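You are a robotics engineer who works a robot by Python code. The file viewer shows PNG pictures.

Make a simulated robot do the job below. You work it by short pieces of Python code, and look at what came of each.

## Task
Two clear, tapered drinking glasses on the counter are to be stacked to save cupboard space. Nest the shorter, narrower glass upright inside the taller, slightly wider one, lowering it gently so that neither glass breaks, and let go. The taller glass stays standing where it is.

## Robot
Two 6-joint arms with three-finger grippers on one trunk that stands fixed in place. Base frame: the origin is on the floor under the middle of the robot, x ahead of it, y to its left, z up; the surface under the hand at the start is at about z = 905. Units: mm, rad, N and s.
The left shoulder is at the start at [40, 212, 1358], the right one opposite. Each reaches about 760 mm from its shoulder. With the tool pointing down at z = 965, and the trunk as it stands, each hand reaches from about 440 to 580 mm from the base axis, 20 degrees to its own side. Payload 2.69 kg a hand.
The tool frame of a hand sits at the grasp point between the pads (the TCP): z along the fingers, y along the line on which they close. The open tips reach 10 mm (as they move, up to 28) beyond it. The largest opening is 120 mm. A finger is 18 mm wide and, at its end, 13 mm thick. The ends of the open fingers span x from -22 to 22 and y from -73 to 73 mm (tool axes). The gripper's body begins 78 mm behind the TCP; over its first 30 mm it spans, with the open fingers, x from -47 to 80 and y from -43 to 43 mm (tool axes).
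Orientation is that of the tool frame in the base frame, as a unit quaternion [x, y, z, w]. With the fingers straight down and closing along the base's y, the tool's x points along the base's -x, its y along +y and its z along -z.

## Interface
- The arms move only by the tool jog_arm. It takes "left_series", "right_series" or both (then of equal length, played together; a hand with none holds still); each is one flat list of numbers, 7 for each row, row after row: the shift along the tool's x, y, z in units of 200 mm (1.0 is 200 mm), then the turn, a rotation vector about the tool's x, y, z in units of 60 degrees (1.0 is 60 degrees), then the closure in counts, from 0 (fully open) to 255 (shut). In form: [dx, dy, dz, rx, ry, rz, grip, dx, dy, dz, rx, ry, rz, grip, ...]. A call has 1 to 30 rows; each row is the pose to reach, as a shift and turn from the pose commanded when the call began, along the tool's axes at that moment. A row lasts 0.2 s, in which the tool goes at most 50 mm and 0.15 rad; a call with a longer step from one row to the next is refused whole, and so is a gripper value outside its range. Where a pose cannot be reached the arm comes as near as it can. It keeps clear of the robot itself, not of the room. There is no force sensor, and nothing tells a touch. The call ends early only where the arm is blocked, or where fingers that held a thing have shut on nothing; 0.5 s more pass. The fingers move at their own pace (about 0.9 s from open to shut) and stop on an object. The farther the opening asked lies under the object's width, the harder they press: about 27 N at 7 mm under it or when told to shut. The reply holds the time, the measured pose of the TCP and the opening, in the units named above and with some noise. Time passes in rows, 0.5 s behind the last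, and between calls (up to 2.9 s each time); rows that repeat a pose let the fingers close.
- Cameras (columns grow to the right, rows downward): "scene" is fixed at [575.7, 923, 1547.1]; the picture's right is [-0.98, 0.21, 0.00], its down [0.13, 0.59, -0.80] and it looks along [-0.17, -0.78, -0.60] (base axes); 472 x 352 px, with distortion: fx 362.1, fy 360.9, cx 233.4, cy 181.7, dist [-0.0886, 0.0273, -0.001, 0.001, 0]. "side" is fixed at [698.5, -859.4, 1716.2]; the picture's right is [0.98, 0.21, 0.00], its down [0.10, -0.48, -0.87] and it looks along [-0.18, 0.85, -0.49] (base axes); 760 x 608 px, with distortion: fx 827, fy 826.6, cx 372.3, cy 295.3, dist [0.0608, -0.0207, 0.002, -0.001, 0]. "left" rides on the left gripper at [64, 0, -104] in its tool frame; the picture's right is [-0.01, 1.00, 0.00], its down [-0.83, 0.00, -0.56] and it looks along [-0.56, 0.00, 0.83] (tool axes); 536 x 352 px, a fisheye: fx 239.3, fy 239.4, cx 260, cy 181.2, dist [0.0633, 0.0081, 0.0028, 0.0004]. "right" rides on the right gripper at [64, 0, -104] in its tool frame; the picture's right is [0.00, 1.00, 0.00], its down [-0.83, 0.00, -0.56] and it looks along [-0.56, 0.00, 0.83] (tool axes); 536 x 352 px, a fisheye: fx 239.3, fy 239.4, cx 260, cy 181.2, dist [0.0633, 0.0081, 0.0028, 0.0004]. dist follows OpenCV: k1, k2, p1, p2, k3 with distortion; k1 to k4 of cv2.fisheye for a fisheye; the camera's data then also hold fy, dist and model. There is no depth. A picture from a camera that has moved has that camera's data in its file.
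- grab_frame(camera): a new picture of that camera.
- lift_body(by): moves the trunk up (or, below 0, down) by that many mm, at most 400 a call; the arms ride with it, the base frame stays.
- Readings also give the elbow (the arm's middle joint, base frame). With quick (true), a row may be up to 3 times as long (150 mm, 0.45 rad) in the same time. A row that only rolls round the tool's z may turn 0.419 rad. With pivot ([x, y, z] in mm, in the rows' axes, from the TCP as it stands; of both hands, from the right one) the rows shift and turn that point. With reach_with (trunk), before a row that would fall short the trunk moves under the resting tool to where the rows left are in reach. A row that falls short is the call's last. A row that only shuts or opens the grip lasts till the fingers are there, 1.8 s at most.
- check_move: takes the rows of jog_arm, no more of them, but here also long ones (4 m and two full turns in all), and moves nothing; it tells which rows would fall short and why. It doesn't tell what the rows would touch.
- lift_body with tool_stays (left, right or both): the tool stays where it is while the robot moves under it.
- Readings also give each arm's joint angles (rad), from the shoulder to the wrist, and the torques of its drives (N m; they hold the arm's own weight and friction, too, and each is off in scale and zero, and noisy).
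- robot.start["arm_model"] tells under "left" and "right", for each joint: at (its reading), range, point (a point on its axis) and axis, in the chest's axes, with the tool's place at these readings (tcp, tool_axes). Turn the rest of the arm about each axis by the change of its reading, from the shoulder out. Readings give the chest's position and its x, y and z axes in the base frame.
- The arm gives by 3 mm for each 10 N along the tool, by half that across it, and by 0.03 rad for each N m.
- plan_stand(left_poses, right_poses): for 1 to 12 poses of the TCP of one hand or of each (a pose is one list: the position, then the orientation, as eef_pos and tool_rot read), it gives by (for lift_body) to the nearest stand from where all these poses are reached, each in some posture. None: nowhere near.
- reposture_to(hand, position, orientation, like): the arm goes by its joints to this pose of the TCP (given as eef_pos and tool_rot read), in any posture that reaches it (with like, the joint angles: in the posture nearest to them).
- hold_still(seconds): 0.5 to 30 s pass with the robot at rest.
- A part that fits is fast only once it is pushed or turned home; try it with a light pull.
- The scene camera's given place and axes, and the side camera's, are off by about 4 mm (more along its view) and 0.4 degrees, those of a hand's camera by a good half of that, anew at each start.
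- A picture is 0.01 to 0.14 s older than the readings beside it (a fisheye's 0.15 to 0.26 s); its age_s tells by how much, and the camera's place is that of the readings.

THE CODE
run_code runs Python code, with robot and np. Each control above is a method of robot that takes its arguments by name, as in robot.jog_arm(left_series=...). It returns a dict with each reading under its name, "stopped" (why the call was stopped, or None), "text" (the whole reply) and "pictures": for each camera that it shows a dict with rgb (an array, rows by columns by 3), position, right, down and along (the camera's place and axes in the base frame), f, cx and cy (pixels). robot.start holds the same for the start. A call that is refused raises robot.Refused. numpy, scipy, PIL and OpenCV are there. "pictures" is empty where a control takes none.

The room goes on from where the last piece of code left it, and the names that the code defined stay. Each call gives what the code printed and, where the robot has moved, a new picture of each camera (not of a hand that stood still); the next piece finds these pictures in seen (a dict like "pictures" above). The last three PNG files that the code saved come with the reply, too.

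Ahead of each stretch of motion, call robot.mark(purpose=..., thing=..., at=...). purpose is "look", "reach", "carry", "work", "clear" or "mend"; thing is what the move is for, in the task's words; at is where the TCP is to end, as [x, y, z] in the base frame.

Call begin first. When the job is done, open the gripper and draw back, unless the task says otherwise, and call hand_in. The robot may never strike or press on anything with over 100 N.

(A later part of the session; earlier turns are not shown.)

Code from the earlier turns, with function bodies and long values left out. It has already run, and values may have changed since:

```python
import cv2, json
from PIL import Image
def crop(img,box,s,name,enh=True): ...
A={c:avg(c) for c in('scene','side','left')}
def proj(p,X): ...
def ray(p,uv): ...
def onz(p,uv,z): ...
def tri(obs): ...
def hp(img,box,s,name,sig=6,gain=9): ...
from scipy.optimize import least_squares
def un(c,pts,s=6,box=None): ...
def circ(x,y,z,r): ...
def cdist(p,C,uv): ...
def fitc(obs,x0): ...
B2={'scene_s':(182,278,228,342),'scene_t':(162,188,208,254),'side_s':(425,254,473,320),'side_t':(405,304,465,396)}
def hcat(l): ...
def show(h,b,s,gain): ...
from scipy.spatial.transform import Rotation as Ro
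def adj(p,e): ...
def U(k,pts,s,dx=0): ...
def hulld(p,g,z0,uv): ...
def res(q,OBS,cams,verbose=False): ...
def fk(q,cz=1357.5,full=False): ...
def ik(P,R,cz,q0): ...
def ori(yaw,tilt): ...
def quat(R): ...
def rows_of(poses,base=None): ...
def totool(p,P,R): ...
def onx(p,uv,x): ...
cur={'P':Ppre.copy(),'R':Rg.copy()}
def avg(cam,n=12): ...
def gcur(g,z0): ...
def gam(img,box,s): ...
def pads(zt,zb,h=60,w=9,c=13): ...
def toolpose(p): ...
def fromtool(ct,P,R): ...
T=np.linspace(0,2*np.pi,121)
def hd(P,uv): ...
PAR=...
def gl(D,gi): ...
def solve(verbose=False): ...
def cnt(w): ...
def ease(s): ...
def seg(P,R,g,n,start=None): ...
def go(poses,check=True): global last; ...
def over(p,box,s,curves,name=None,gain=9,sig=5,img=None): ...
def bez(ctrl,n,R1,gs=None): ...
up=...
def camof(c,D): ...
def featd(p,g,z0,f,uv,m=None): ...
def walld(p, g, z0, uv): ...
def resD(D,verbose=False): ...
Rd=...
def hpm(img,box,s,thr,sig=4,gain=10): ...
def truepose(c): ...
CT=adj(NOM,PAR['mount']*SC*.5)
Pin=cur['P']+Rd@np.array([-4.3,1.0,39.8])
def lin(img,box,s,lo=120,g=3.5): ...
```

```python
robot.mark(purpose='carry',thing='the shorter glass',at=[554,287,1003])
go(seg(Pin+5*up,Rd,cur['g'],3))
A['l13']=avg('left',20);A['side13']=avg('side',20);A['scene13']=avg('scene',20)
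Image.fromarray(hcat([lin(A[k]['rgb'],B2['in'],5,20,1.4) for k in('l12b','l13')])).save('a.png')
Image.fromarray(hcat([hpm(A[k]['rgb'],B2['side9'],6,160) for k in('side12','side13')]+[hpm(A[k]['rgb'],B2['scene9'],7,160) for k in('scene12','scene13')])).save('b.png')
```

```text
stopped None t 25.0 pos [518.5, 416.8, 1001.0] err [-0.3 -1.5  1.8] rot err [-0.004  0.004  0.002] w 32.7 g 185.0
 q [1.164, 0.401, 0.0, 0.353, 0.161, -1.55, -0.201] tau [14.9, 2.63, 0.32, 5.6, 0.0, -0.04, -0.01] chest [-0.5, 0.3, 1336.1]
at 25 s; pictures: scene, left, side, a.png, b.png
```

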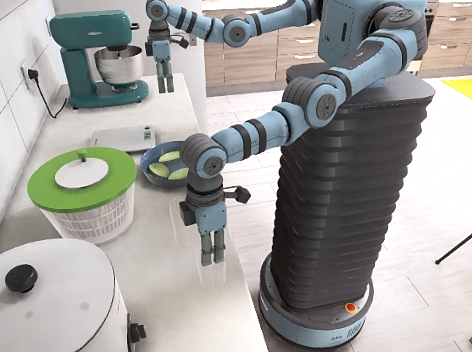

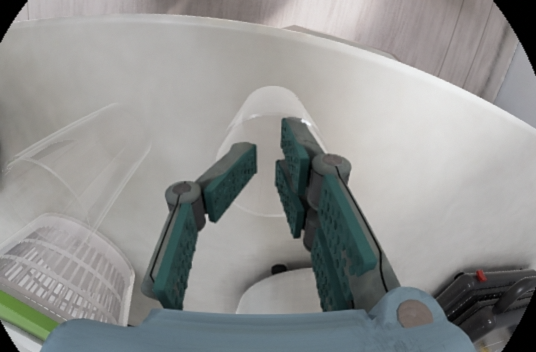

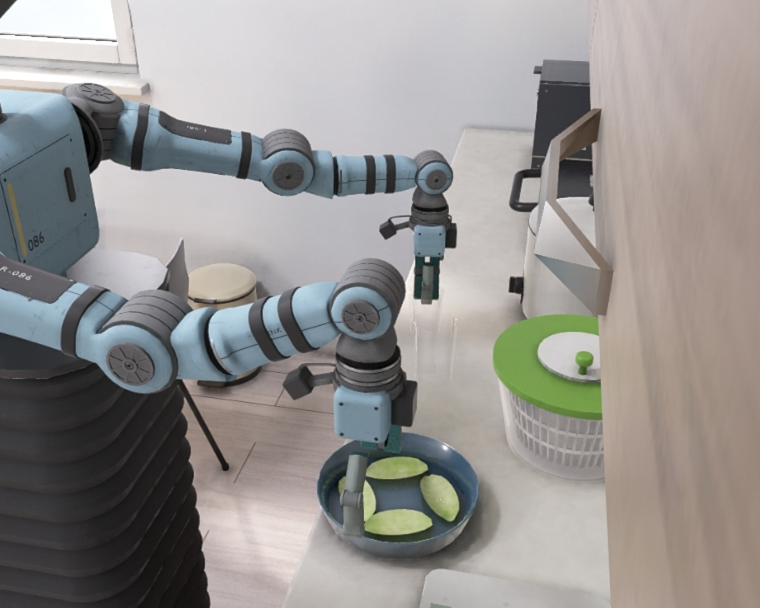

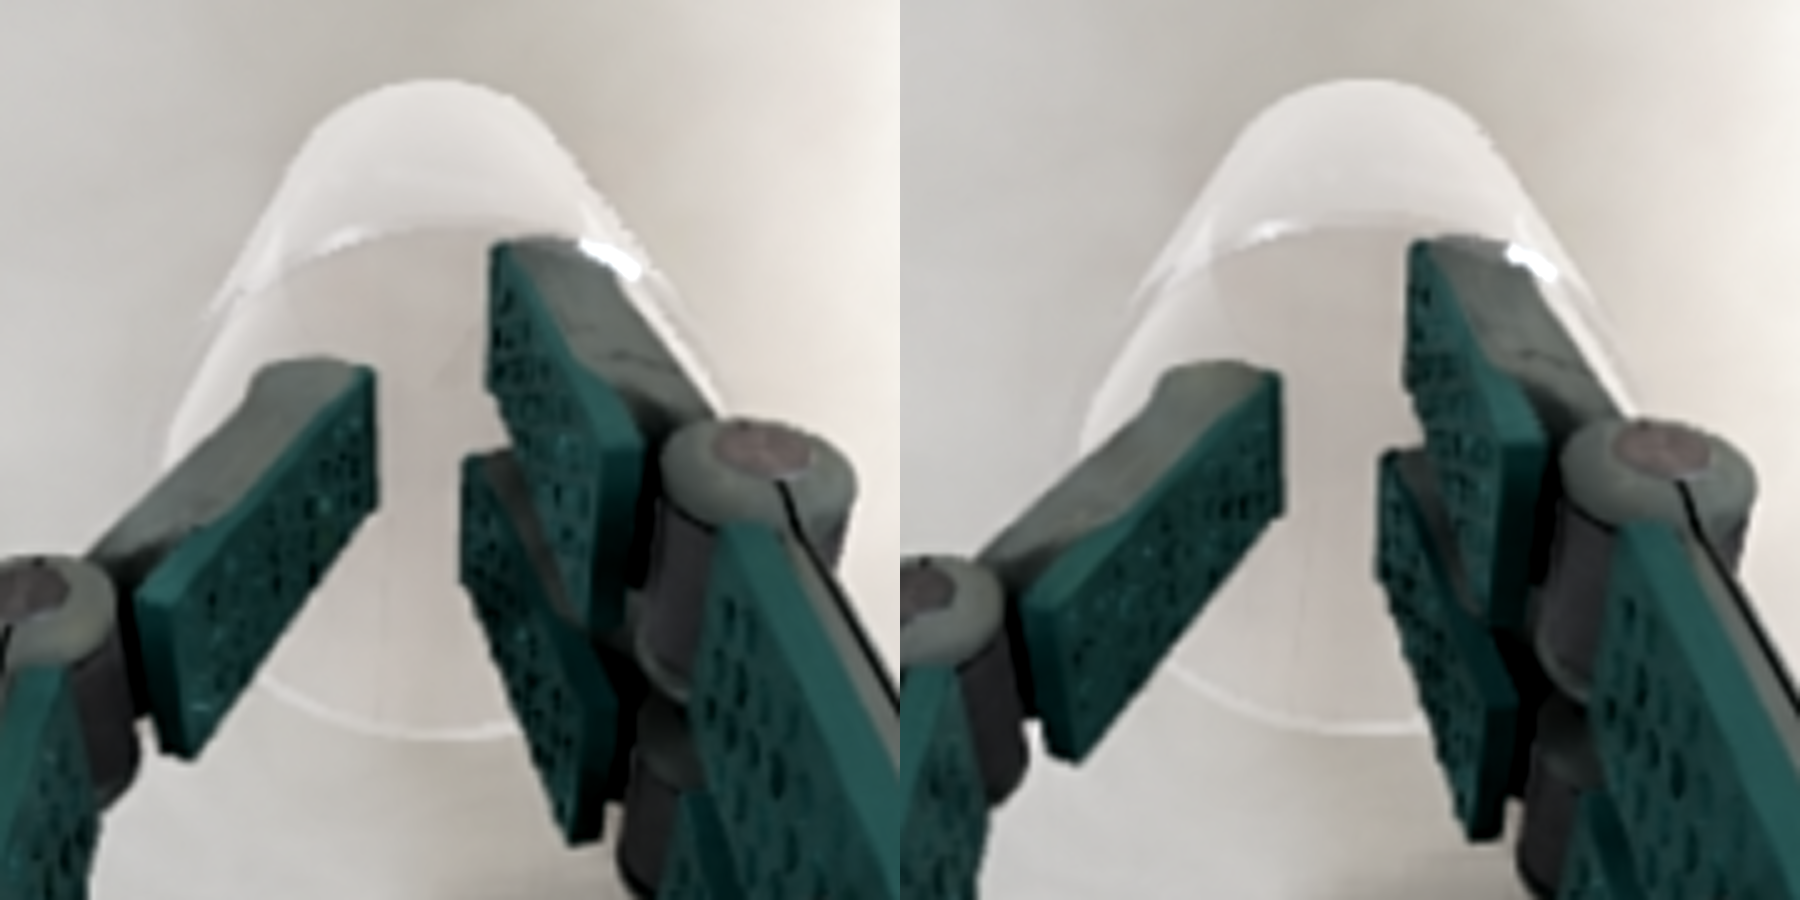

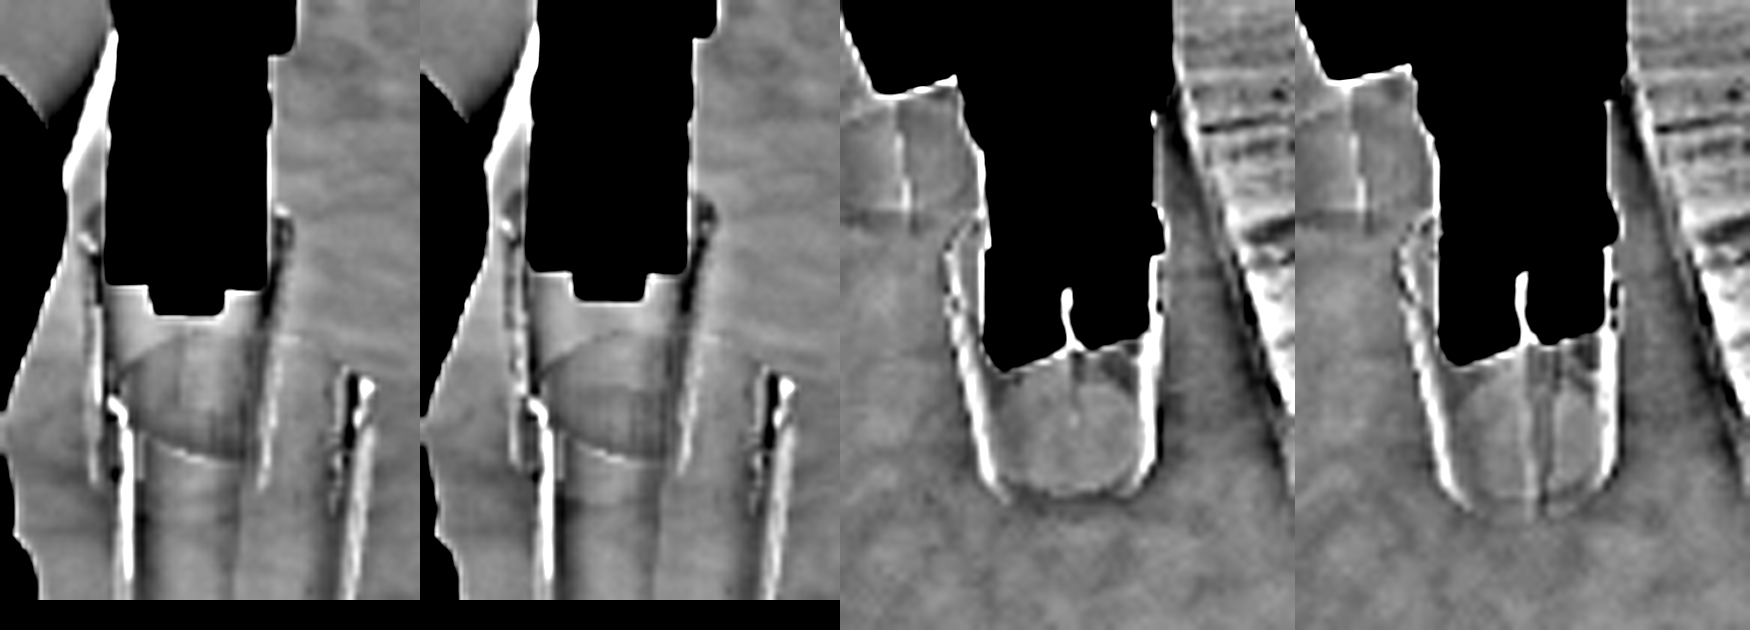

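```python
r=robot.hold_still(seconds=2);print(r['clock'],r['left_width'],r['left_eef_pos'])
A['l14']=avg('left',25)
from scipy.ndimage import map_coordinates, gaussian_filter1d
def gcirc(pose,depth,rad,t=None):
    # pose: rim centre (3) in the tool frame, lean ax, ay of the axis (rim to base)
    t=T if t is None else t
    a=np.array([pose[3],pose[4],1.]);a/=np.linalg.norm(a);e1=np.cross([0,1,0],a);e1/=np.linalg.norm(e1);e2=np.cross(a,e1)
    return np.array(pose[:3])+np.multiply.outer(depth*np.ones_like(t),a)+(rad*np.cos(t))[:,None]*e1+(rad*np.sin(t))[:,None]*e2
def curves(pose,cam,dim):
    h,rt,rb,bt=dim;w=PAR['misc'][0];k=(rt-rb)/h
    a=np.array([pose[3],pose[4],1.]);a/=np.linalg.norm(a);e1=np.cross([0,1,0],a);e1/=np.linalg.norm(e1);e2=np.cross(a,e1)
    o=cam['position']-(np.array(pose[:3])+a*rt/k);ph=np.arctan2(o@e2,o@e1);da=np.arccos(np.clip(-k*(o@a)/np.hypot(o@e1,o@e2),-1,1))
    d=np.linspace(8,h-3,16)
    return {'rim':gcirc(pose,.5,rt-w/2),'bot':gcirc(pose,h,rb,ph+np.linspace(-da,da,25)),'floor':gcirc(pose,h-bt,rb+k*bt-w,T[::2]),
      'w1':gcirc(pose,d,rt-k*d,np.full(16,ph+da)),'w2':gcirc(pose,d,rt-k*d,np.full(16,ph-da))}
SS=np.arange(-4,4.01,.5)
def profs(img,pose,cam,dim):
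    g=img.mean(2);out=[]
    for k,Cv in curves(pose,cam,dim).items():
        uv=proj(cam,Cv);tg=np.gradient(uv,axis=0);tg/=np.linalg.norm(tg,axis=1,keepdims=True);n=np.c_[tg[:,1],-tg[:,0]]
        pts=uv[:,None]+n[:,None]*SS[None,:,None]
        out.append(map_coordinates(g,[pts[...,1],pts[...,0]],order=1))
    return np.vstack(out)
def track(ref,pref,img,p0):
    a=profs(ref,pref,CT,PAR['sdim']);p=np.array(p0,float)
    for sg in(1.5,.6):
        im=cv2.GaussianBlur(img,(0,0),sg);a=profs(cv2.GaussianBlur(ref,(0,0),sg),pref,CT,PAR['sdim'])
        m=(a.min(1)>150)&(profs(im,p,CT,PAR['sdim']).min(1)>150)
        f=lambda x:(np.diff(profs(im,x,CT,PAR['sdim'])[m],axis=1)-np.diff(a[m],axis=1)).ravel()
        s=least_squares(f,p,x_scale=[1,1,1,.01,.01],diff_step=None,loss='soft_l1',f_scale=.3);p=s.x
    return p,int(m.sum()),float(np.std(s.fun))
def manual(obs,p0,lean=None):
    h,rt,rb,bt=PAR['sdim'];w=PAR['misc'][0]
    def f(p):
        o=[hd(proj(CT,gcirc(p,.5,rt-w/2)),obs['rim']),hd(proj(CT,gcirc(p,h,rb)),obs['bot'])]
        if lean is not None:o.append((p[3:]-lean)/.004)
        return np.concatenate(o)
    s=least_squares(f,p0);return s.x,s.fun.round(1)
o12={'rim':U('in',[(240,288),(290,258),(345,236),(400,224),(460,220),(530,226),(590,246),(632,268),(280,695),(350,727),(430,739),(500,733),(155,455),(690,330)],5),'bot':U('in',[(315,130),(360,95),(435,78),(500,90),(555,132)],5)}
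p12,e=manual(o12,[0,4,4,0,0]);print(p12.round(3),e)
o13={'rim':U('in',[(260,288),(310,256),(365,232),(420,221),(480,219),(550,226),(615,252),(650,272),(290,680),(370,719),(450,731),(510,725),(175,450)],5),'bot':U('in',[(347,130),(392,95),(465,78),(530,90),(585,132)],5)}
p13,e=manual(o13,[0,4,4,0,0]);print(p13.round(3),e)
for k in('l10','l11','l12','l13','l14'):
    p,n,e=track(A['l12b']['rgb'],p12,A[k]['rgb'],p13 if k>'l12' else p12);print(k,p.round(3),n,round(e,2))
p14=p
over(CT,B2['in'],5,list(curves(p14,CT,PAR['sdim']).values()),'a.png',img=lin(A['l14']['rgb'],B2['in'],5,130,3.5));
```

```text
27.0 32.7 [518.6, 416.7, 1001.0]
[ 0.008  5.029  2.496 -0.001  0.007] [ 0.9  0.3 -0.1 -0.3 -0.3  0.3  0.3  0.5 -0.1  0.4  0.3 -0.  -1.1 -1.1 -0.2  0.2  0.2  0.3 -0.3]
[-0.367  6.876  4.155  0.001  0.045] [ 0.4  0.1  0.2 -0.1 -0.3  0.3 -0.1 -0.   0.1  0.5  0.2 -0.5 -0.6 -0.3  0.1  0.2  0.3 -0.3]
l10 [ 0.431  5.235  4.087 -0.004  0.009] 71 0.88
l11 [ 0.073  4.56   2.454 -0.001  0.013] 130 0.68
l12 [ 0.006  5.029  2.499 -0.001  0.007] 120 0.05
l13 [ 0.079  6.379  3.184 -0.001  0.05 ] 116 0.9
l14 [0.044 6.33  3.261 0.001 0.052] 103 0.92
at 27 s; pictures: scene, side, a.png
```

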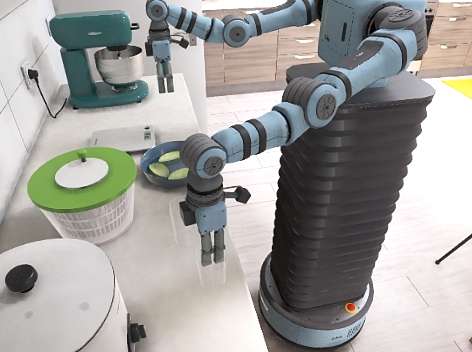

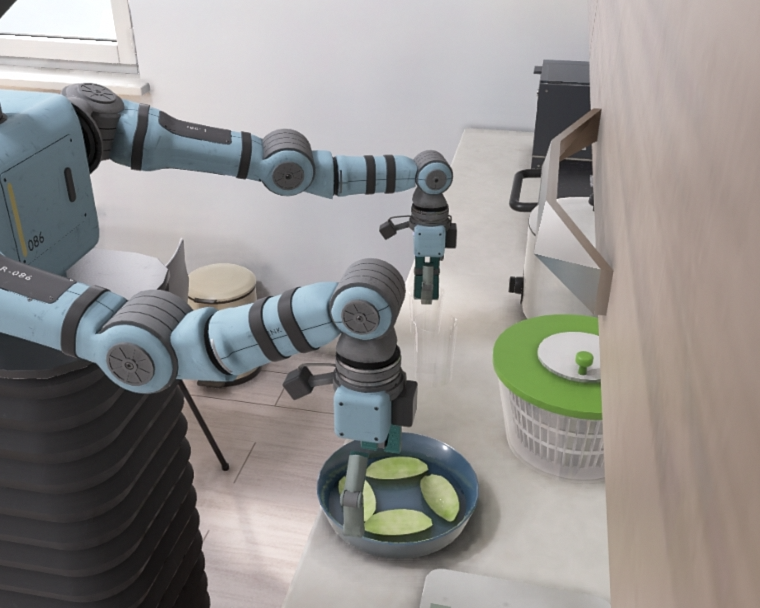

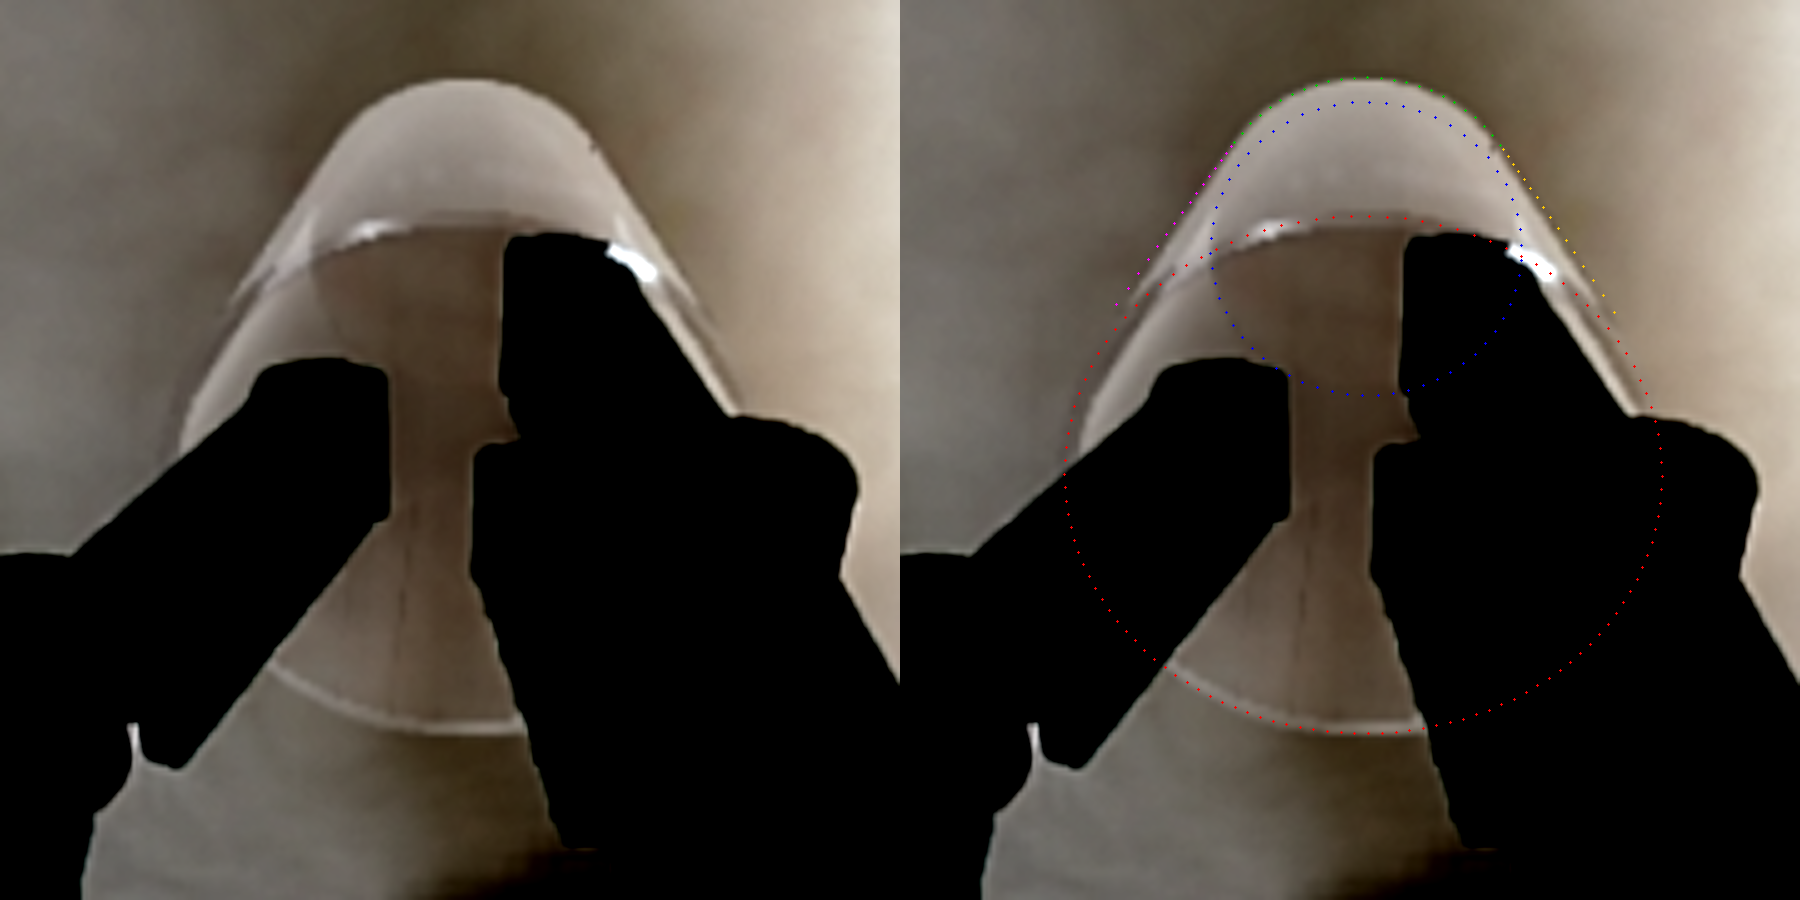

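```python
Rn=Rd@Ro.from_rotvec([.044,0,0]).as_matrix()
Pa=np.r_[PAR['xy1']+[.7,.5],1116.5]-Rn@p14[:3]
P0=cur['P'].copy();d=Pa-P0
ps=bez([P0,P0+[0,0,85],P0+[3,0,d[2]+6],P0+[.45*d[0]+3,.45*d[1],d[2]+1],Pa],23,Rn)
for P,R,g in ps:
    b=P+R@(p14[:3]+86.5*np.array([0,.05,1]));print(round(np.linalg.norm(b[:2]-PAR['xy1'])),round(b[2]-1015.7),end=' | ')
robot.mark(purpose='carry',thing='the shorter glass',at=[Pa[0],Pa[1],1003.])
go(ps)
A['l15']=avg('left',30);A['side15']=avg('side',30);A['scene15']=avg('scene',30)
p15,n,e=track(A['l14']['rgb'],p14,A['l15']['rgb'],p14);print(p15.round(3),n,e)
```

```text
142 -105 | 142 -102 | 142 -97 | 142 -90 | 142 -81 | 141 -70 | 140 -58 | 139 -45 | 136 -31 | 130 -17 | 121 -4 | 108 5 | 93 10 | 78 13 | 64 14 | 50 15 | 38 15 | 27 15 | 18 14 | 11 14 | 5 14 | 2 14 | 1 14 | stopped None t 31.9 pos [553.1, 284.4, 1121.9] err [-1.4 -1.1  1.9] rot err [-0.002  0.002  0.004] w 32.7 g 185.0
 q [1.264, 0.168, 0.0, 0.702, 0.105, -1.969, 0.058] tau [16.51, 0.63, 0.37, 5.68, 0.07, -0.03, 0.01] chest [-0.3, 0.1, 1336.1]
[ 0.128  7.184  4.144 -0.001  0.063] 49 1.068498134613037
at 32 s; pictures: scene, left, side
```

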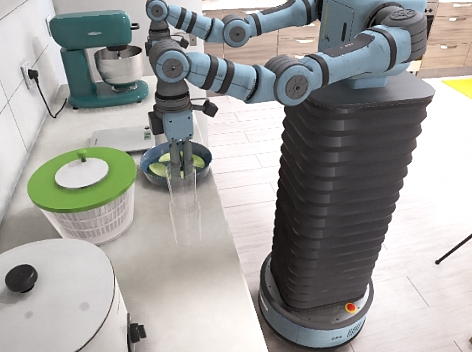

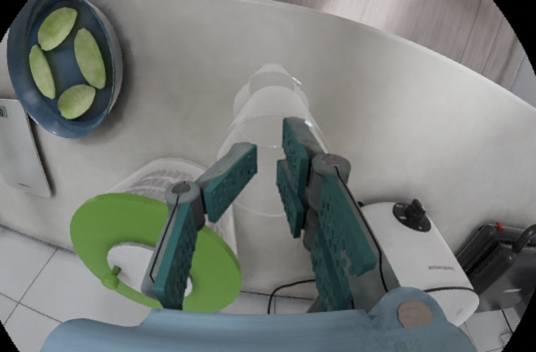

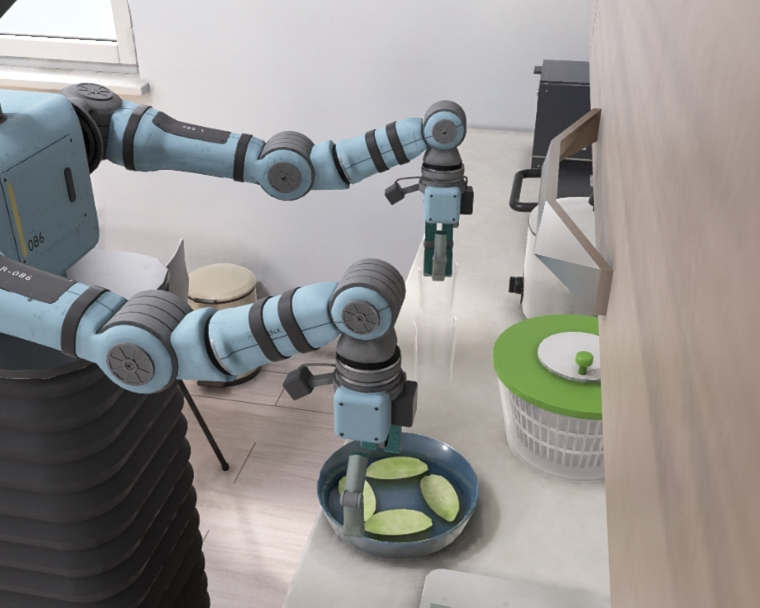

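```python
B2['in2']=(205,52,345,227)
pc=camof('l15',PAR);Pt,Rt=truepose('l15')
tc=[(Cv-Pt)@Rt for Cv in gcur(gl(PAR,1),PAR['z0'][0])]
sc=curves(p15,CT,PAR['sdim'])
over(CT,B2['in2'],6,[tc[0],tc[1],sc['rim'],gcirc(p15,86.5,26.8)],'a.png',img=hpm(A['l15']['rgb'],B2['in2'],6,125,3,9))
def world(p,P,R): return [gcirc(p,.5,30.7)@R.T+P,gcirc(p,86.5,26.8)@R.T+P]
B2['sideH']=(400,225,475,395);B2['sceneH']=(155,150,215,255)
cs=gcur(gl(PAR,1),PAR['z0'][0])[:2]+world(p15,Pt,Rt)
over(camof('side15',PAR),B2['sideH'],7,cs,'b.png',img=hpm(A['side15']['rgb'],B2['sideH'],7,160,4,12))
over(camof('scene15',PAR),B2['sceneH'],10,cs,'c.png',img=hpm(A['scene15']['rgb'],B2['sceneH'],10,0,2,7));
```

```text
at 32 s; pictures: a.png, b.png, c.png
```

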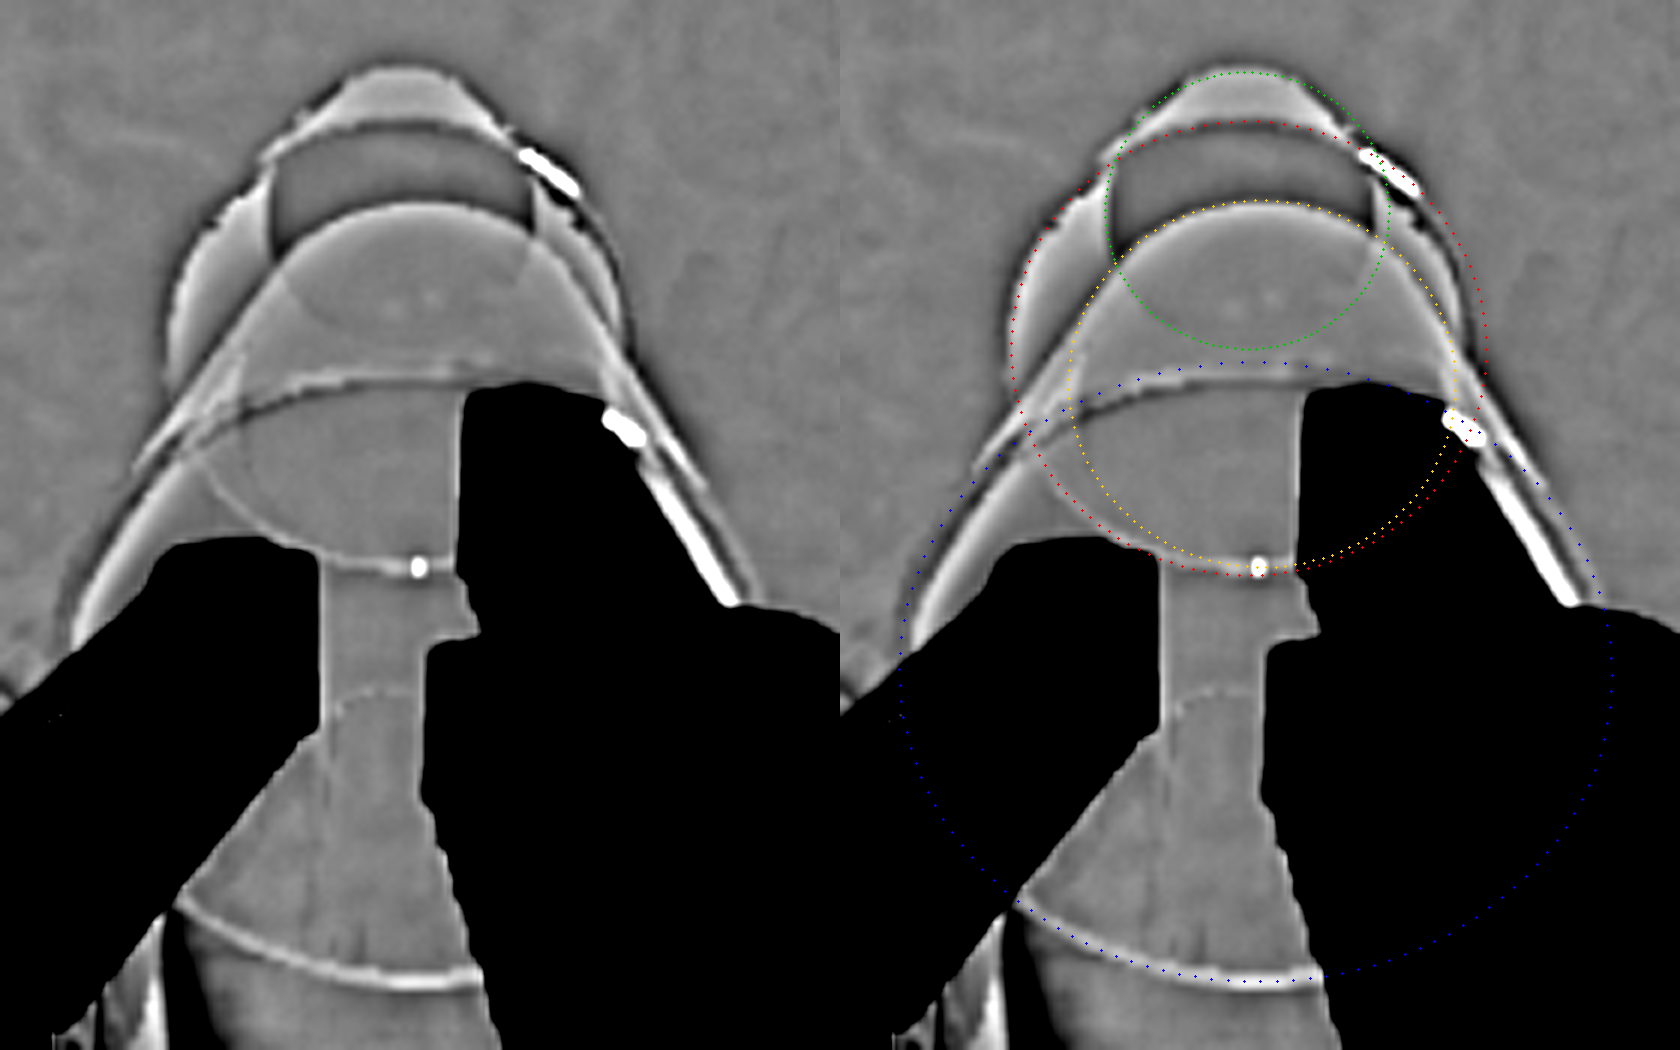

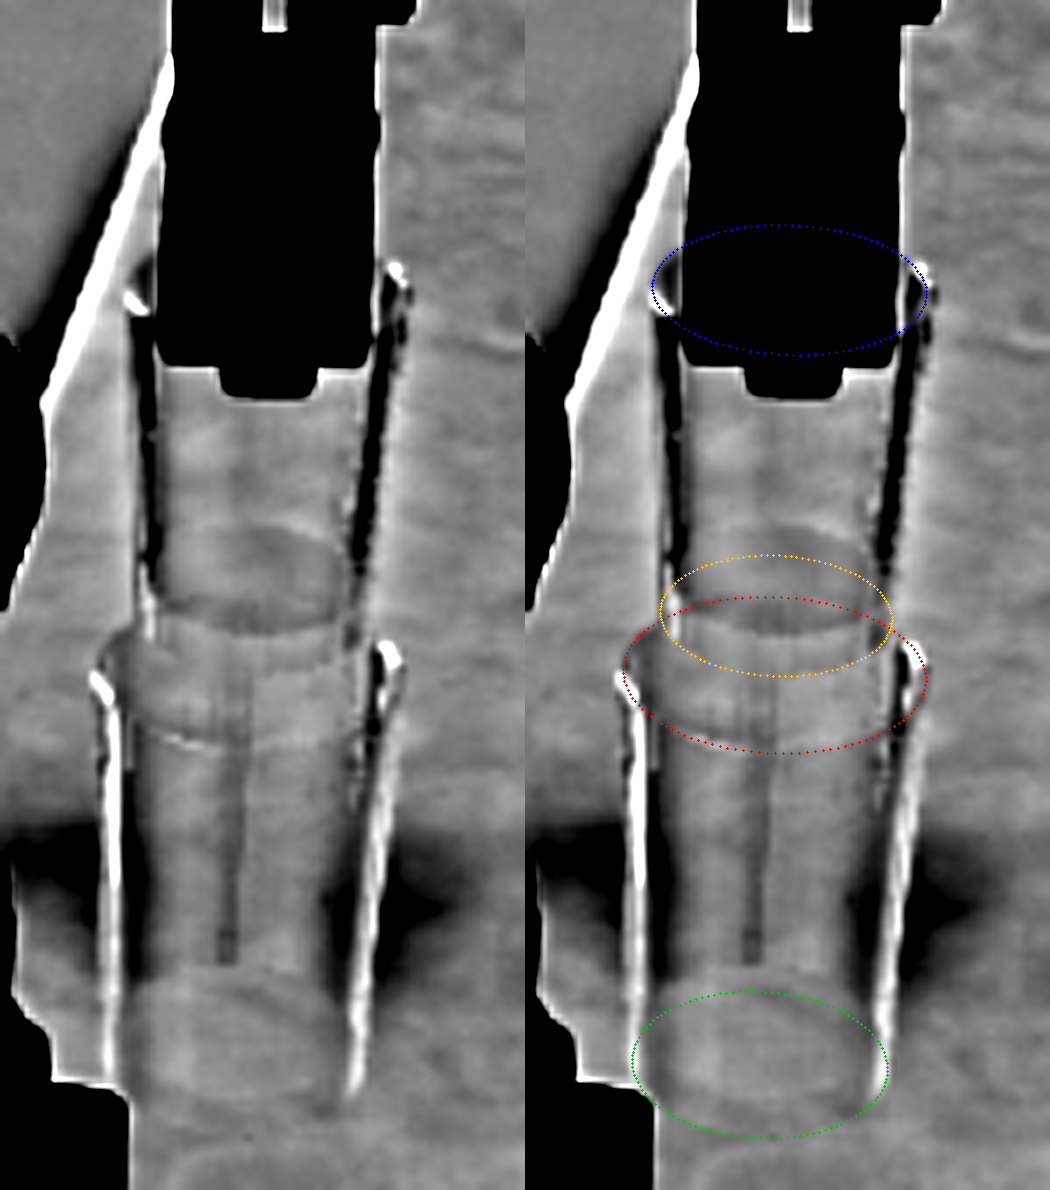

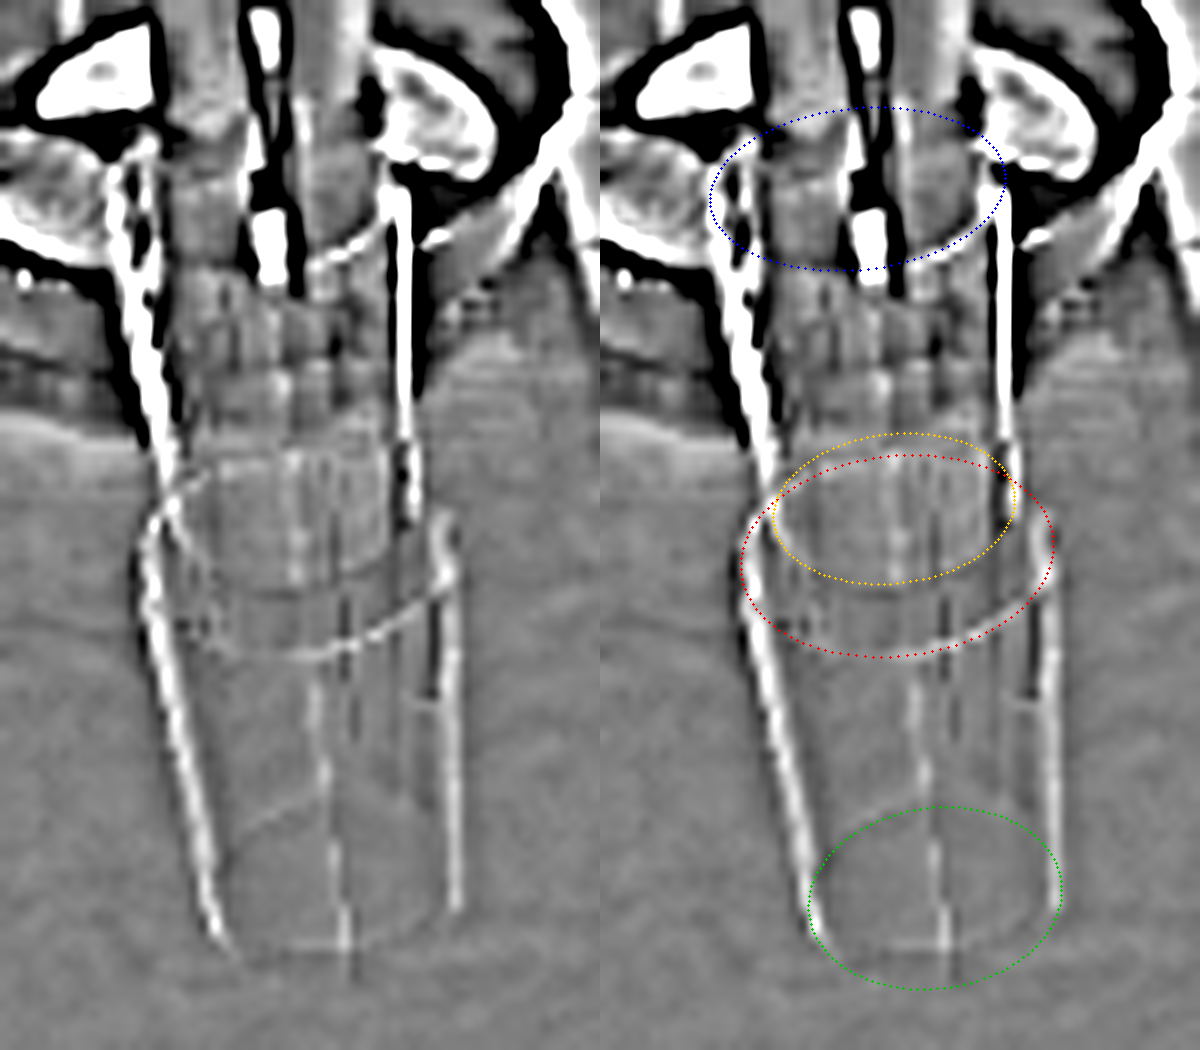

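```python
def manual2(obs,p0,dim,lean=None,ls=.004):
    h,rt,rb,bt=dim;w=PAR['misc'][0];k=(rt-rb)/h
    F={'rim':(.5,rt-w/2),'bot':(h,rb),'floor':(h-bt,rb+k*bt-w)}
    def f(p):
        o=[hd(proj(CT,gcirc(p,*F[n])),uv) for n,uv in obs.items()]
        if lean is not None:o.append((p[3:]-lean)/ls*.5)
        return np.concatenate(o)
    s=least_squares(f,p0,loss='soft_l1',f_scale=.6);return s.x,s.fun.round(1)
ot={'rim':U('in2',[(265,160),(330,130),(400,122),(470,128),(528,156),(575,190),(612,250),(628,320),(163,330),(178,255),(200,470),(250,522),(340,562),(418,567)],6),
'floor':U('in2',[(270,200),(275,255),(300,305),(340,335),(400,350),(460,340),(515,290),(535,215)],6),'bot':U('in2',[(345,80),(400,66),(455,80)],6)}
os_={'bot':U('in2',[(300,245),(350,213),(420,201),(480,208),(540,238)],6),'rim':U('in2',[(185,440),(260,398),(330,378),(420,368),(500,370),(612,418),(640,437),(720,530),(755,600),(62,620),(85,555),(130,490),(190,905),(280,955),(350,975),(420,982),(470,979)],6),'floor':U('in2',[(240,400),(250,470),(285,525)],6)}
dn=Rt.T@[0,0,-1];print('down in tool',dn,cur['R'].T@[0,0,-1])
t0=np.r_[(np.r_[PAR['xy1'],1015.7]-Pt)@Rt,dn[:2]];print('pred',t0.round(3))
pt15,e=manual2(ot,t0,PAR['tdim']);print('tall free',pt15.round(3),e)
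pt15,e=manual2(ot,t0,PAR['tdim'],dn[:2]);print('tall',pt15.round(3),e)
ps15,e=manual2(os_,p15,PAR['sdim']);print('small',ps15.round(3),e)
ax=lambda p,z:p[:2]+p[3:]*(z-p[2])
for z in(4,90):print(z,'tall axis - small axis',(ax(pt15,z)-ax(ps15,z)).round(2),(ax(pt15,z)-ax(p15,z)).round(2))
Image.fromarray(hcat([hpm(A[k]['rgb'],B2['in2'],6,125,3,9) for k in('l14','l15')])).save('a.png')
```

```text
down in tool [-0.00226888  0.04601363  0.99893824] [-0.          0.0439858   0.99903216]
pred [  0.004  11.475 104.83   -0.002   0.046]
tall free [  0.643   9.788 104.728  -0.004   0.052] [-0.4 -0.3 -0.5  0.3  0.1  0.7  0.1 -0.7 -0.2  0.4  0.3  0.3 -0.2 -0.4 -0.4 -0.4  0.2  0.2  0.2  0.6 -0.  -0.4  0.3  0.7  0. ]
tall [  0.621   9.888 104.642  -0.003   0.049] [-0.3 -0.2 -0.5  0.3  0.1  0.7  0.  -0.8 -0.1  0.5  0.3  0.3 -0.2 -0.5 -0.5 -0.5  0.1  0.1  0.2  0.7  0.1 -0.3  0.2  0.6  0.  -0.1  0.4]
small [-0.399  7.088  4.717  0.003  0.067] [-0.2  0.3  0.   0.2  0.1 -0.2 -0.3 -0.5 -0.2  1.1  0.5  0.3 -0.7 -0.3  0.5  0.2 -0.1 -0.6 -0.2  0.   0.2  0.3 -0.4  0.2  0.5]
4 tall axis - small axis [ 1.34 -2.1 ] [ 0.81 -2.24]
90 tall axis - small axis [ 0.82 -3.64] [ 0.62 -3.4 ]
at 32 s; pictures: a.png
```

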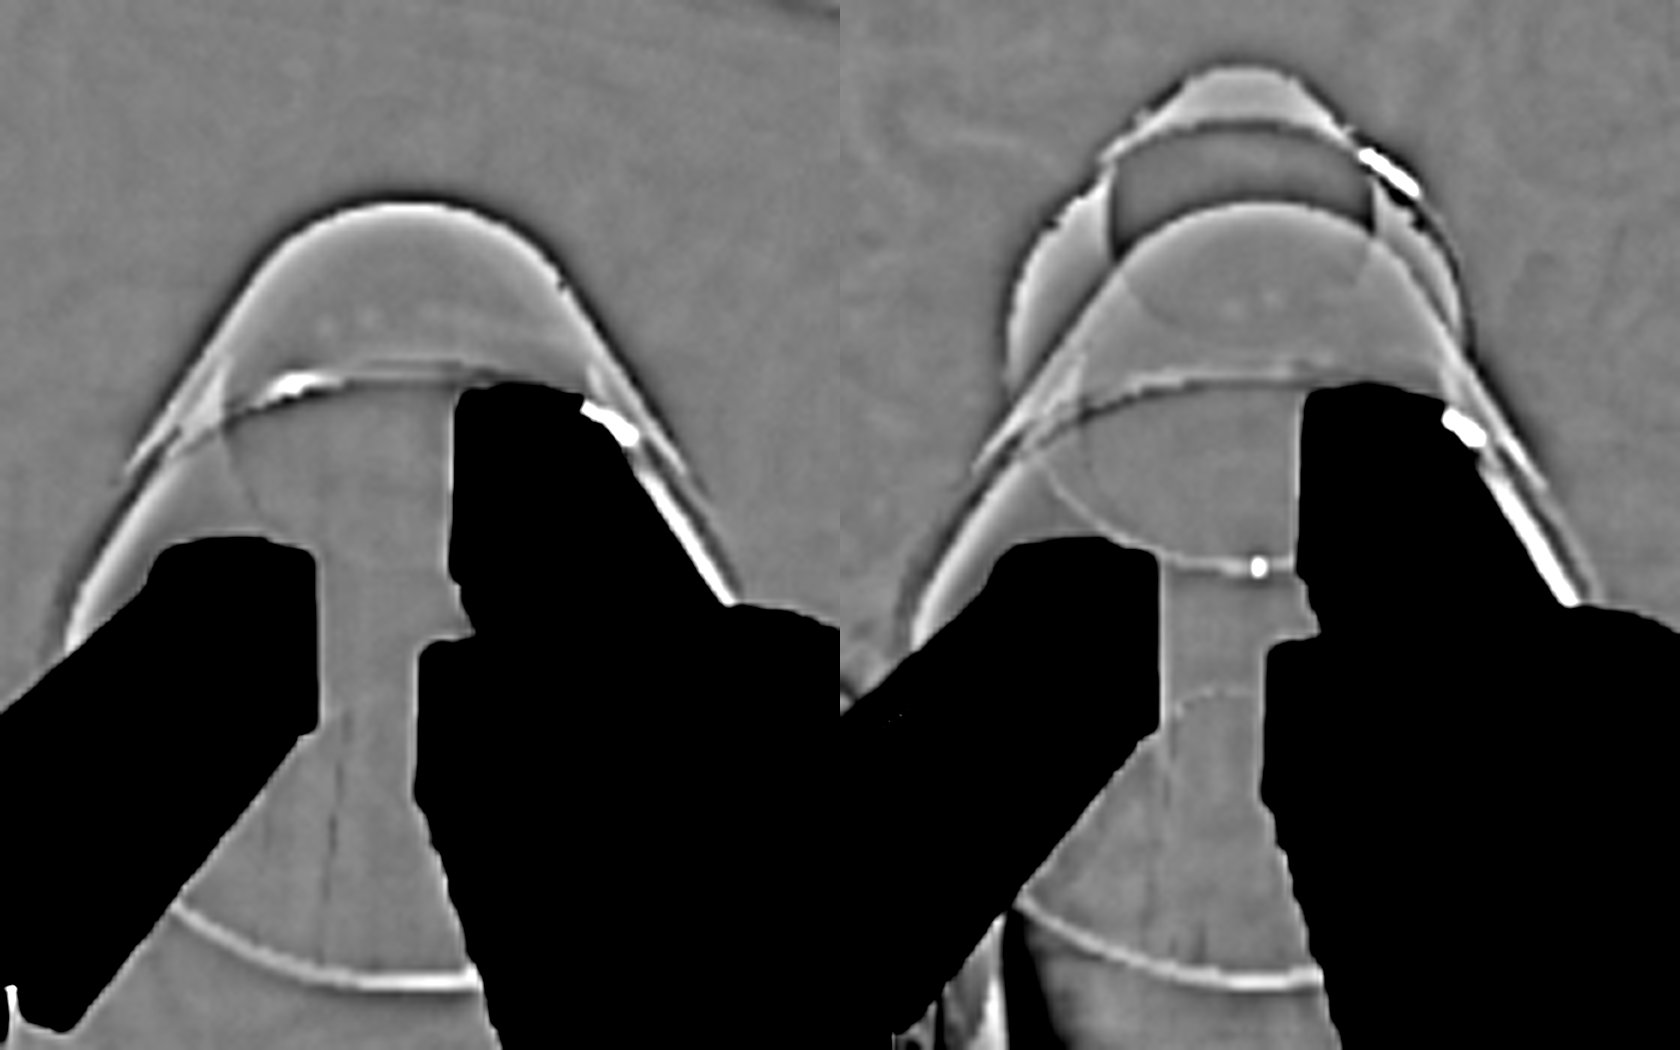

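```python
Rn2=Rn@Ro.from_rotvec([.016,0,0]).as_matrix()
Pb=cur['P']+Rd@np.array([.9,-2.1,80.])
P0=cur['P'].copy()
ps=[]
for i in range(1,15):
    s=ease(i/14);c=ease(min(1,i/5))
    ps.append((np.r_[P0[:2]+(Pb-P0)[:2]*c,P0[2]+(Pb-P0)[2]*s],Rn@Ro.from_rotvec([.016*c,0,0]).as_matrix(),cur['g']))
go(ps)
A['l16']=avg('left',30);A['side16']=avg('side',30);A['scene16']=avg('scene',30)
Pt,Rt=truepose('l16')
pt16=np.r_[ps15[:2]+[0,.065*20],24.7,-.002,.065]
over(CT,B2['in2'],6,[gcirc(pt16,.5,34.9),gcirc(pt16,110.9,30.85),gcirc(ps15,.5,30.75),gcirc(ps15,86.5,26.8)],'a.png',img=hpm(A['l16']['rgb'],B2['in2'],6,125,3,9))
cs=gcur(gl(PAR,1),PAR['z0'][0])[:2]+world(ps15,Pt,Rt)
B2['sideN']=(400,285,475,395);B2['sceneN']=(155,175,215,255)
over(camof('side16',PAR),B2['sideN'],9,cs,'b.png',img=hpm(A['side16']['rgb'],B2['sideN'],9,160,4,12))
over(camof('scene16',PAR),B2['sceneN'],11,cs,'c.png',img=hpm(A['scene16']['rgb'],B2['sceneN'],11,150,3,7));
```

```text
stopped None t 35.1 pos [553.7, 282.4, 1047.9] err [-0.2 -0.9  7.9] rot err [ 0.    -0.003  0.002] w 33.9 g 185.0
 q [1.148, 0.168, 0.0, 0.632, 0.133, -1.782, 0.051] tau [9.61, 1.44, 0.33, 1.86, -0.03, -0.57, -0.04] chest [-1.1, -0.1, 1335.9]
at 35 s; pictures: scene, left, side, a.png, b.png, c.png
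```

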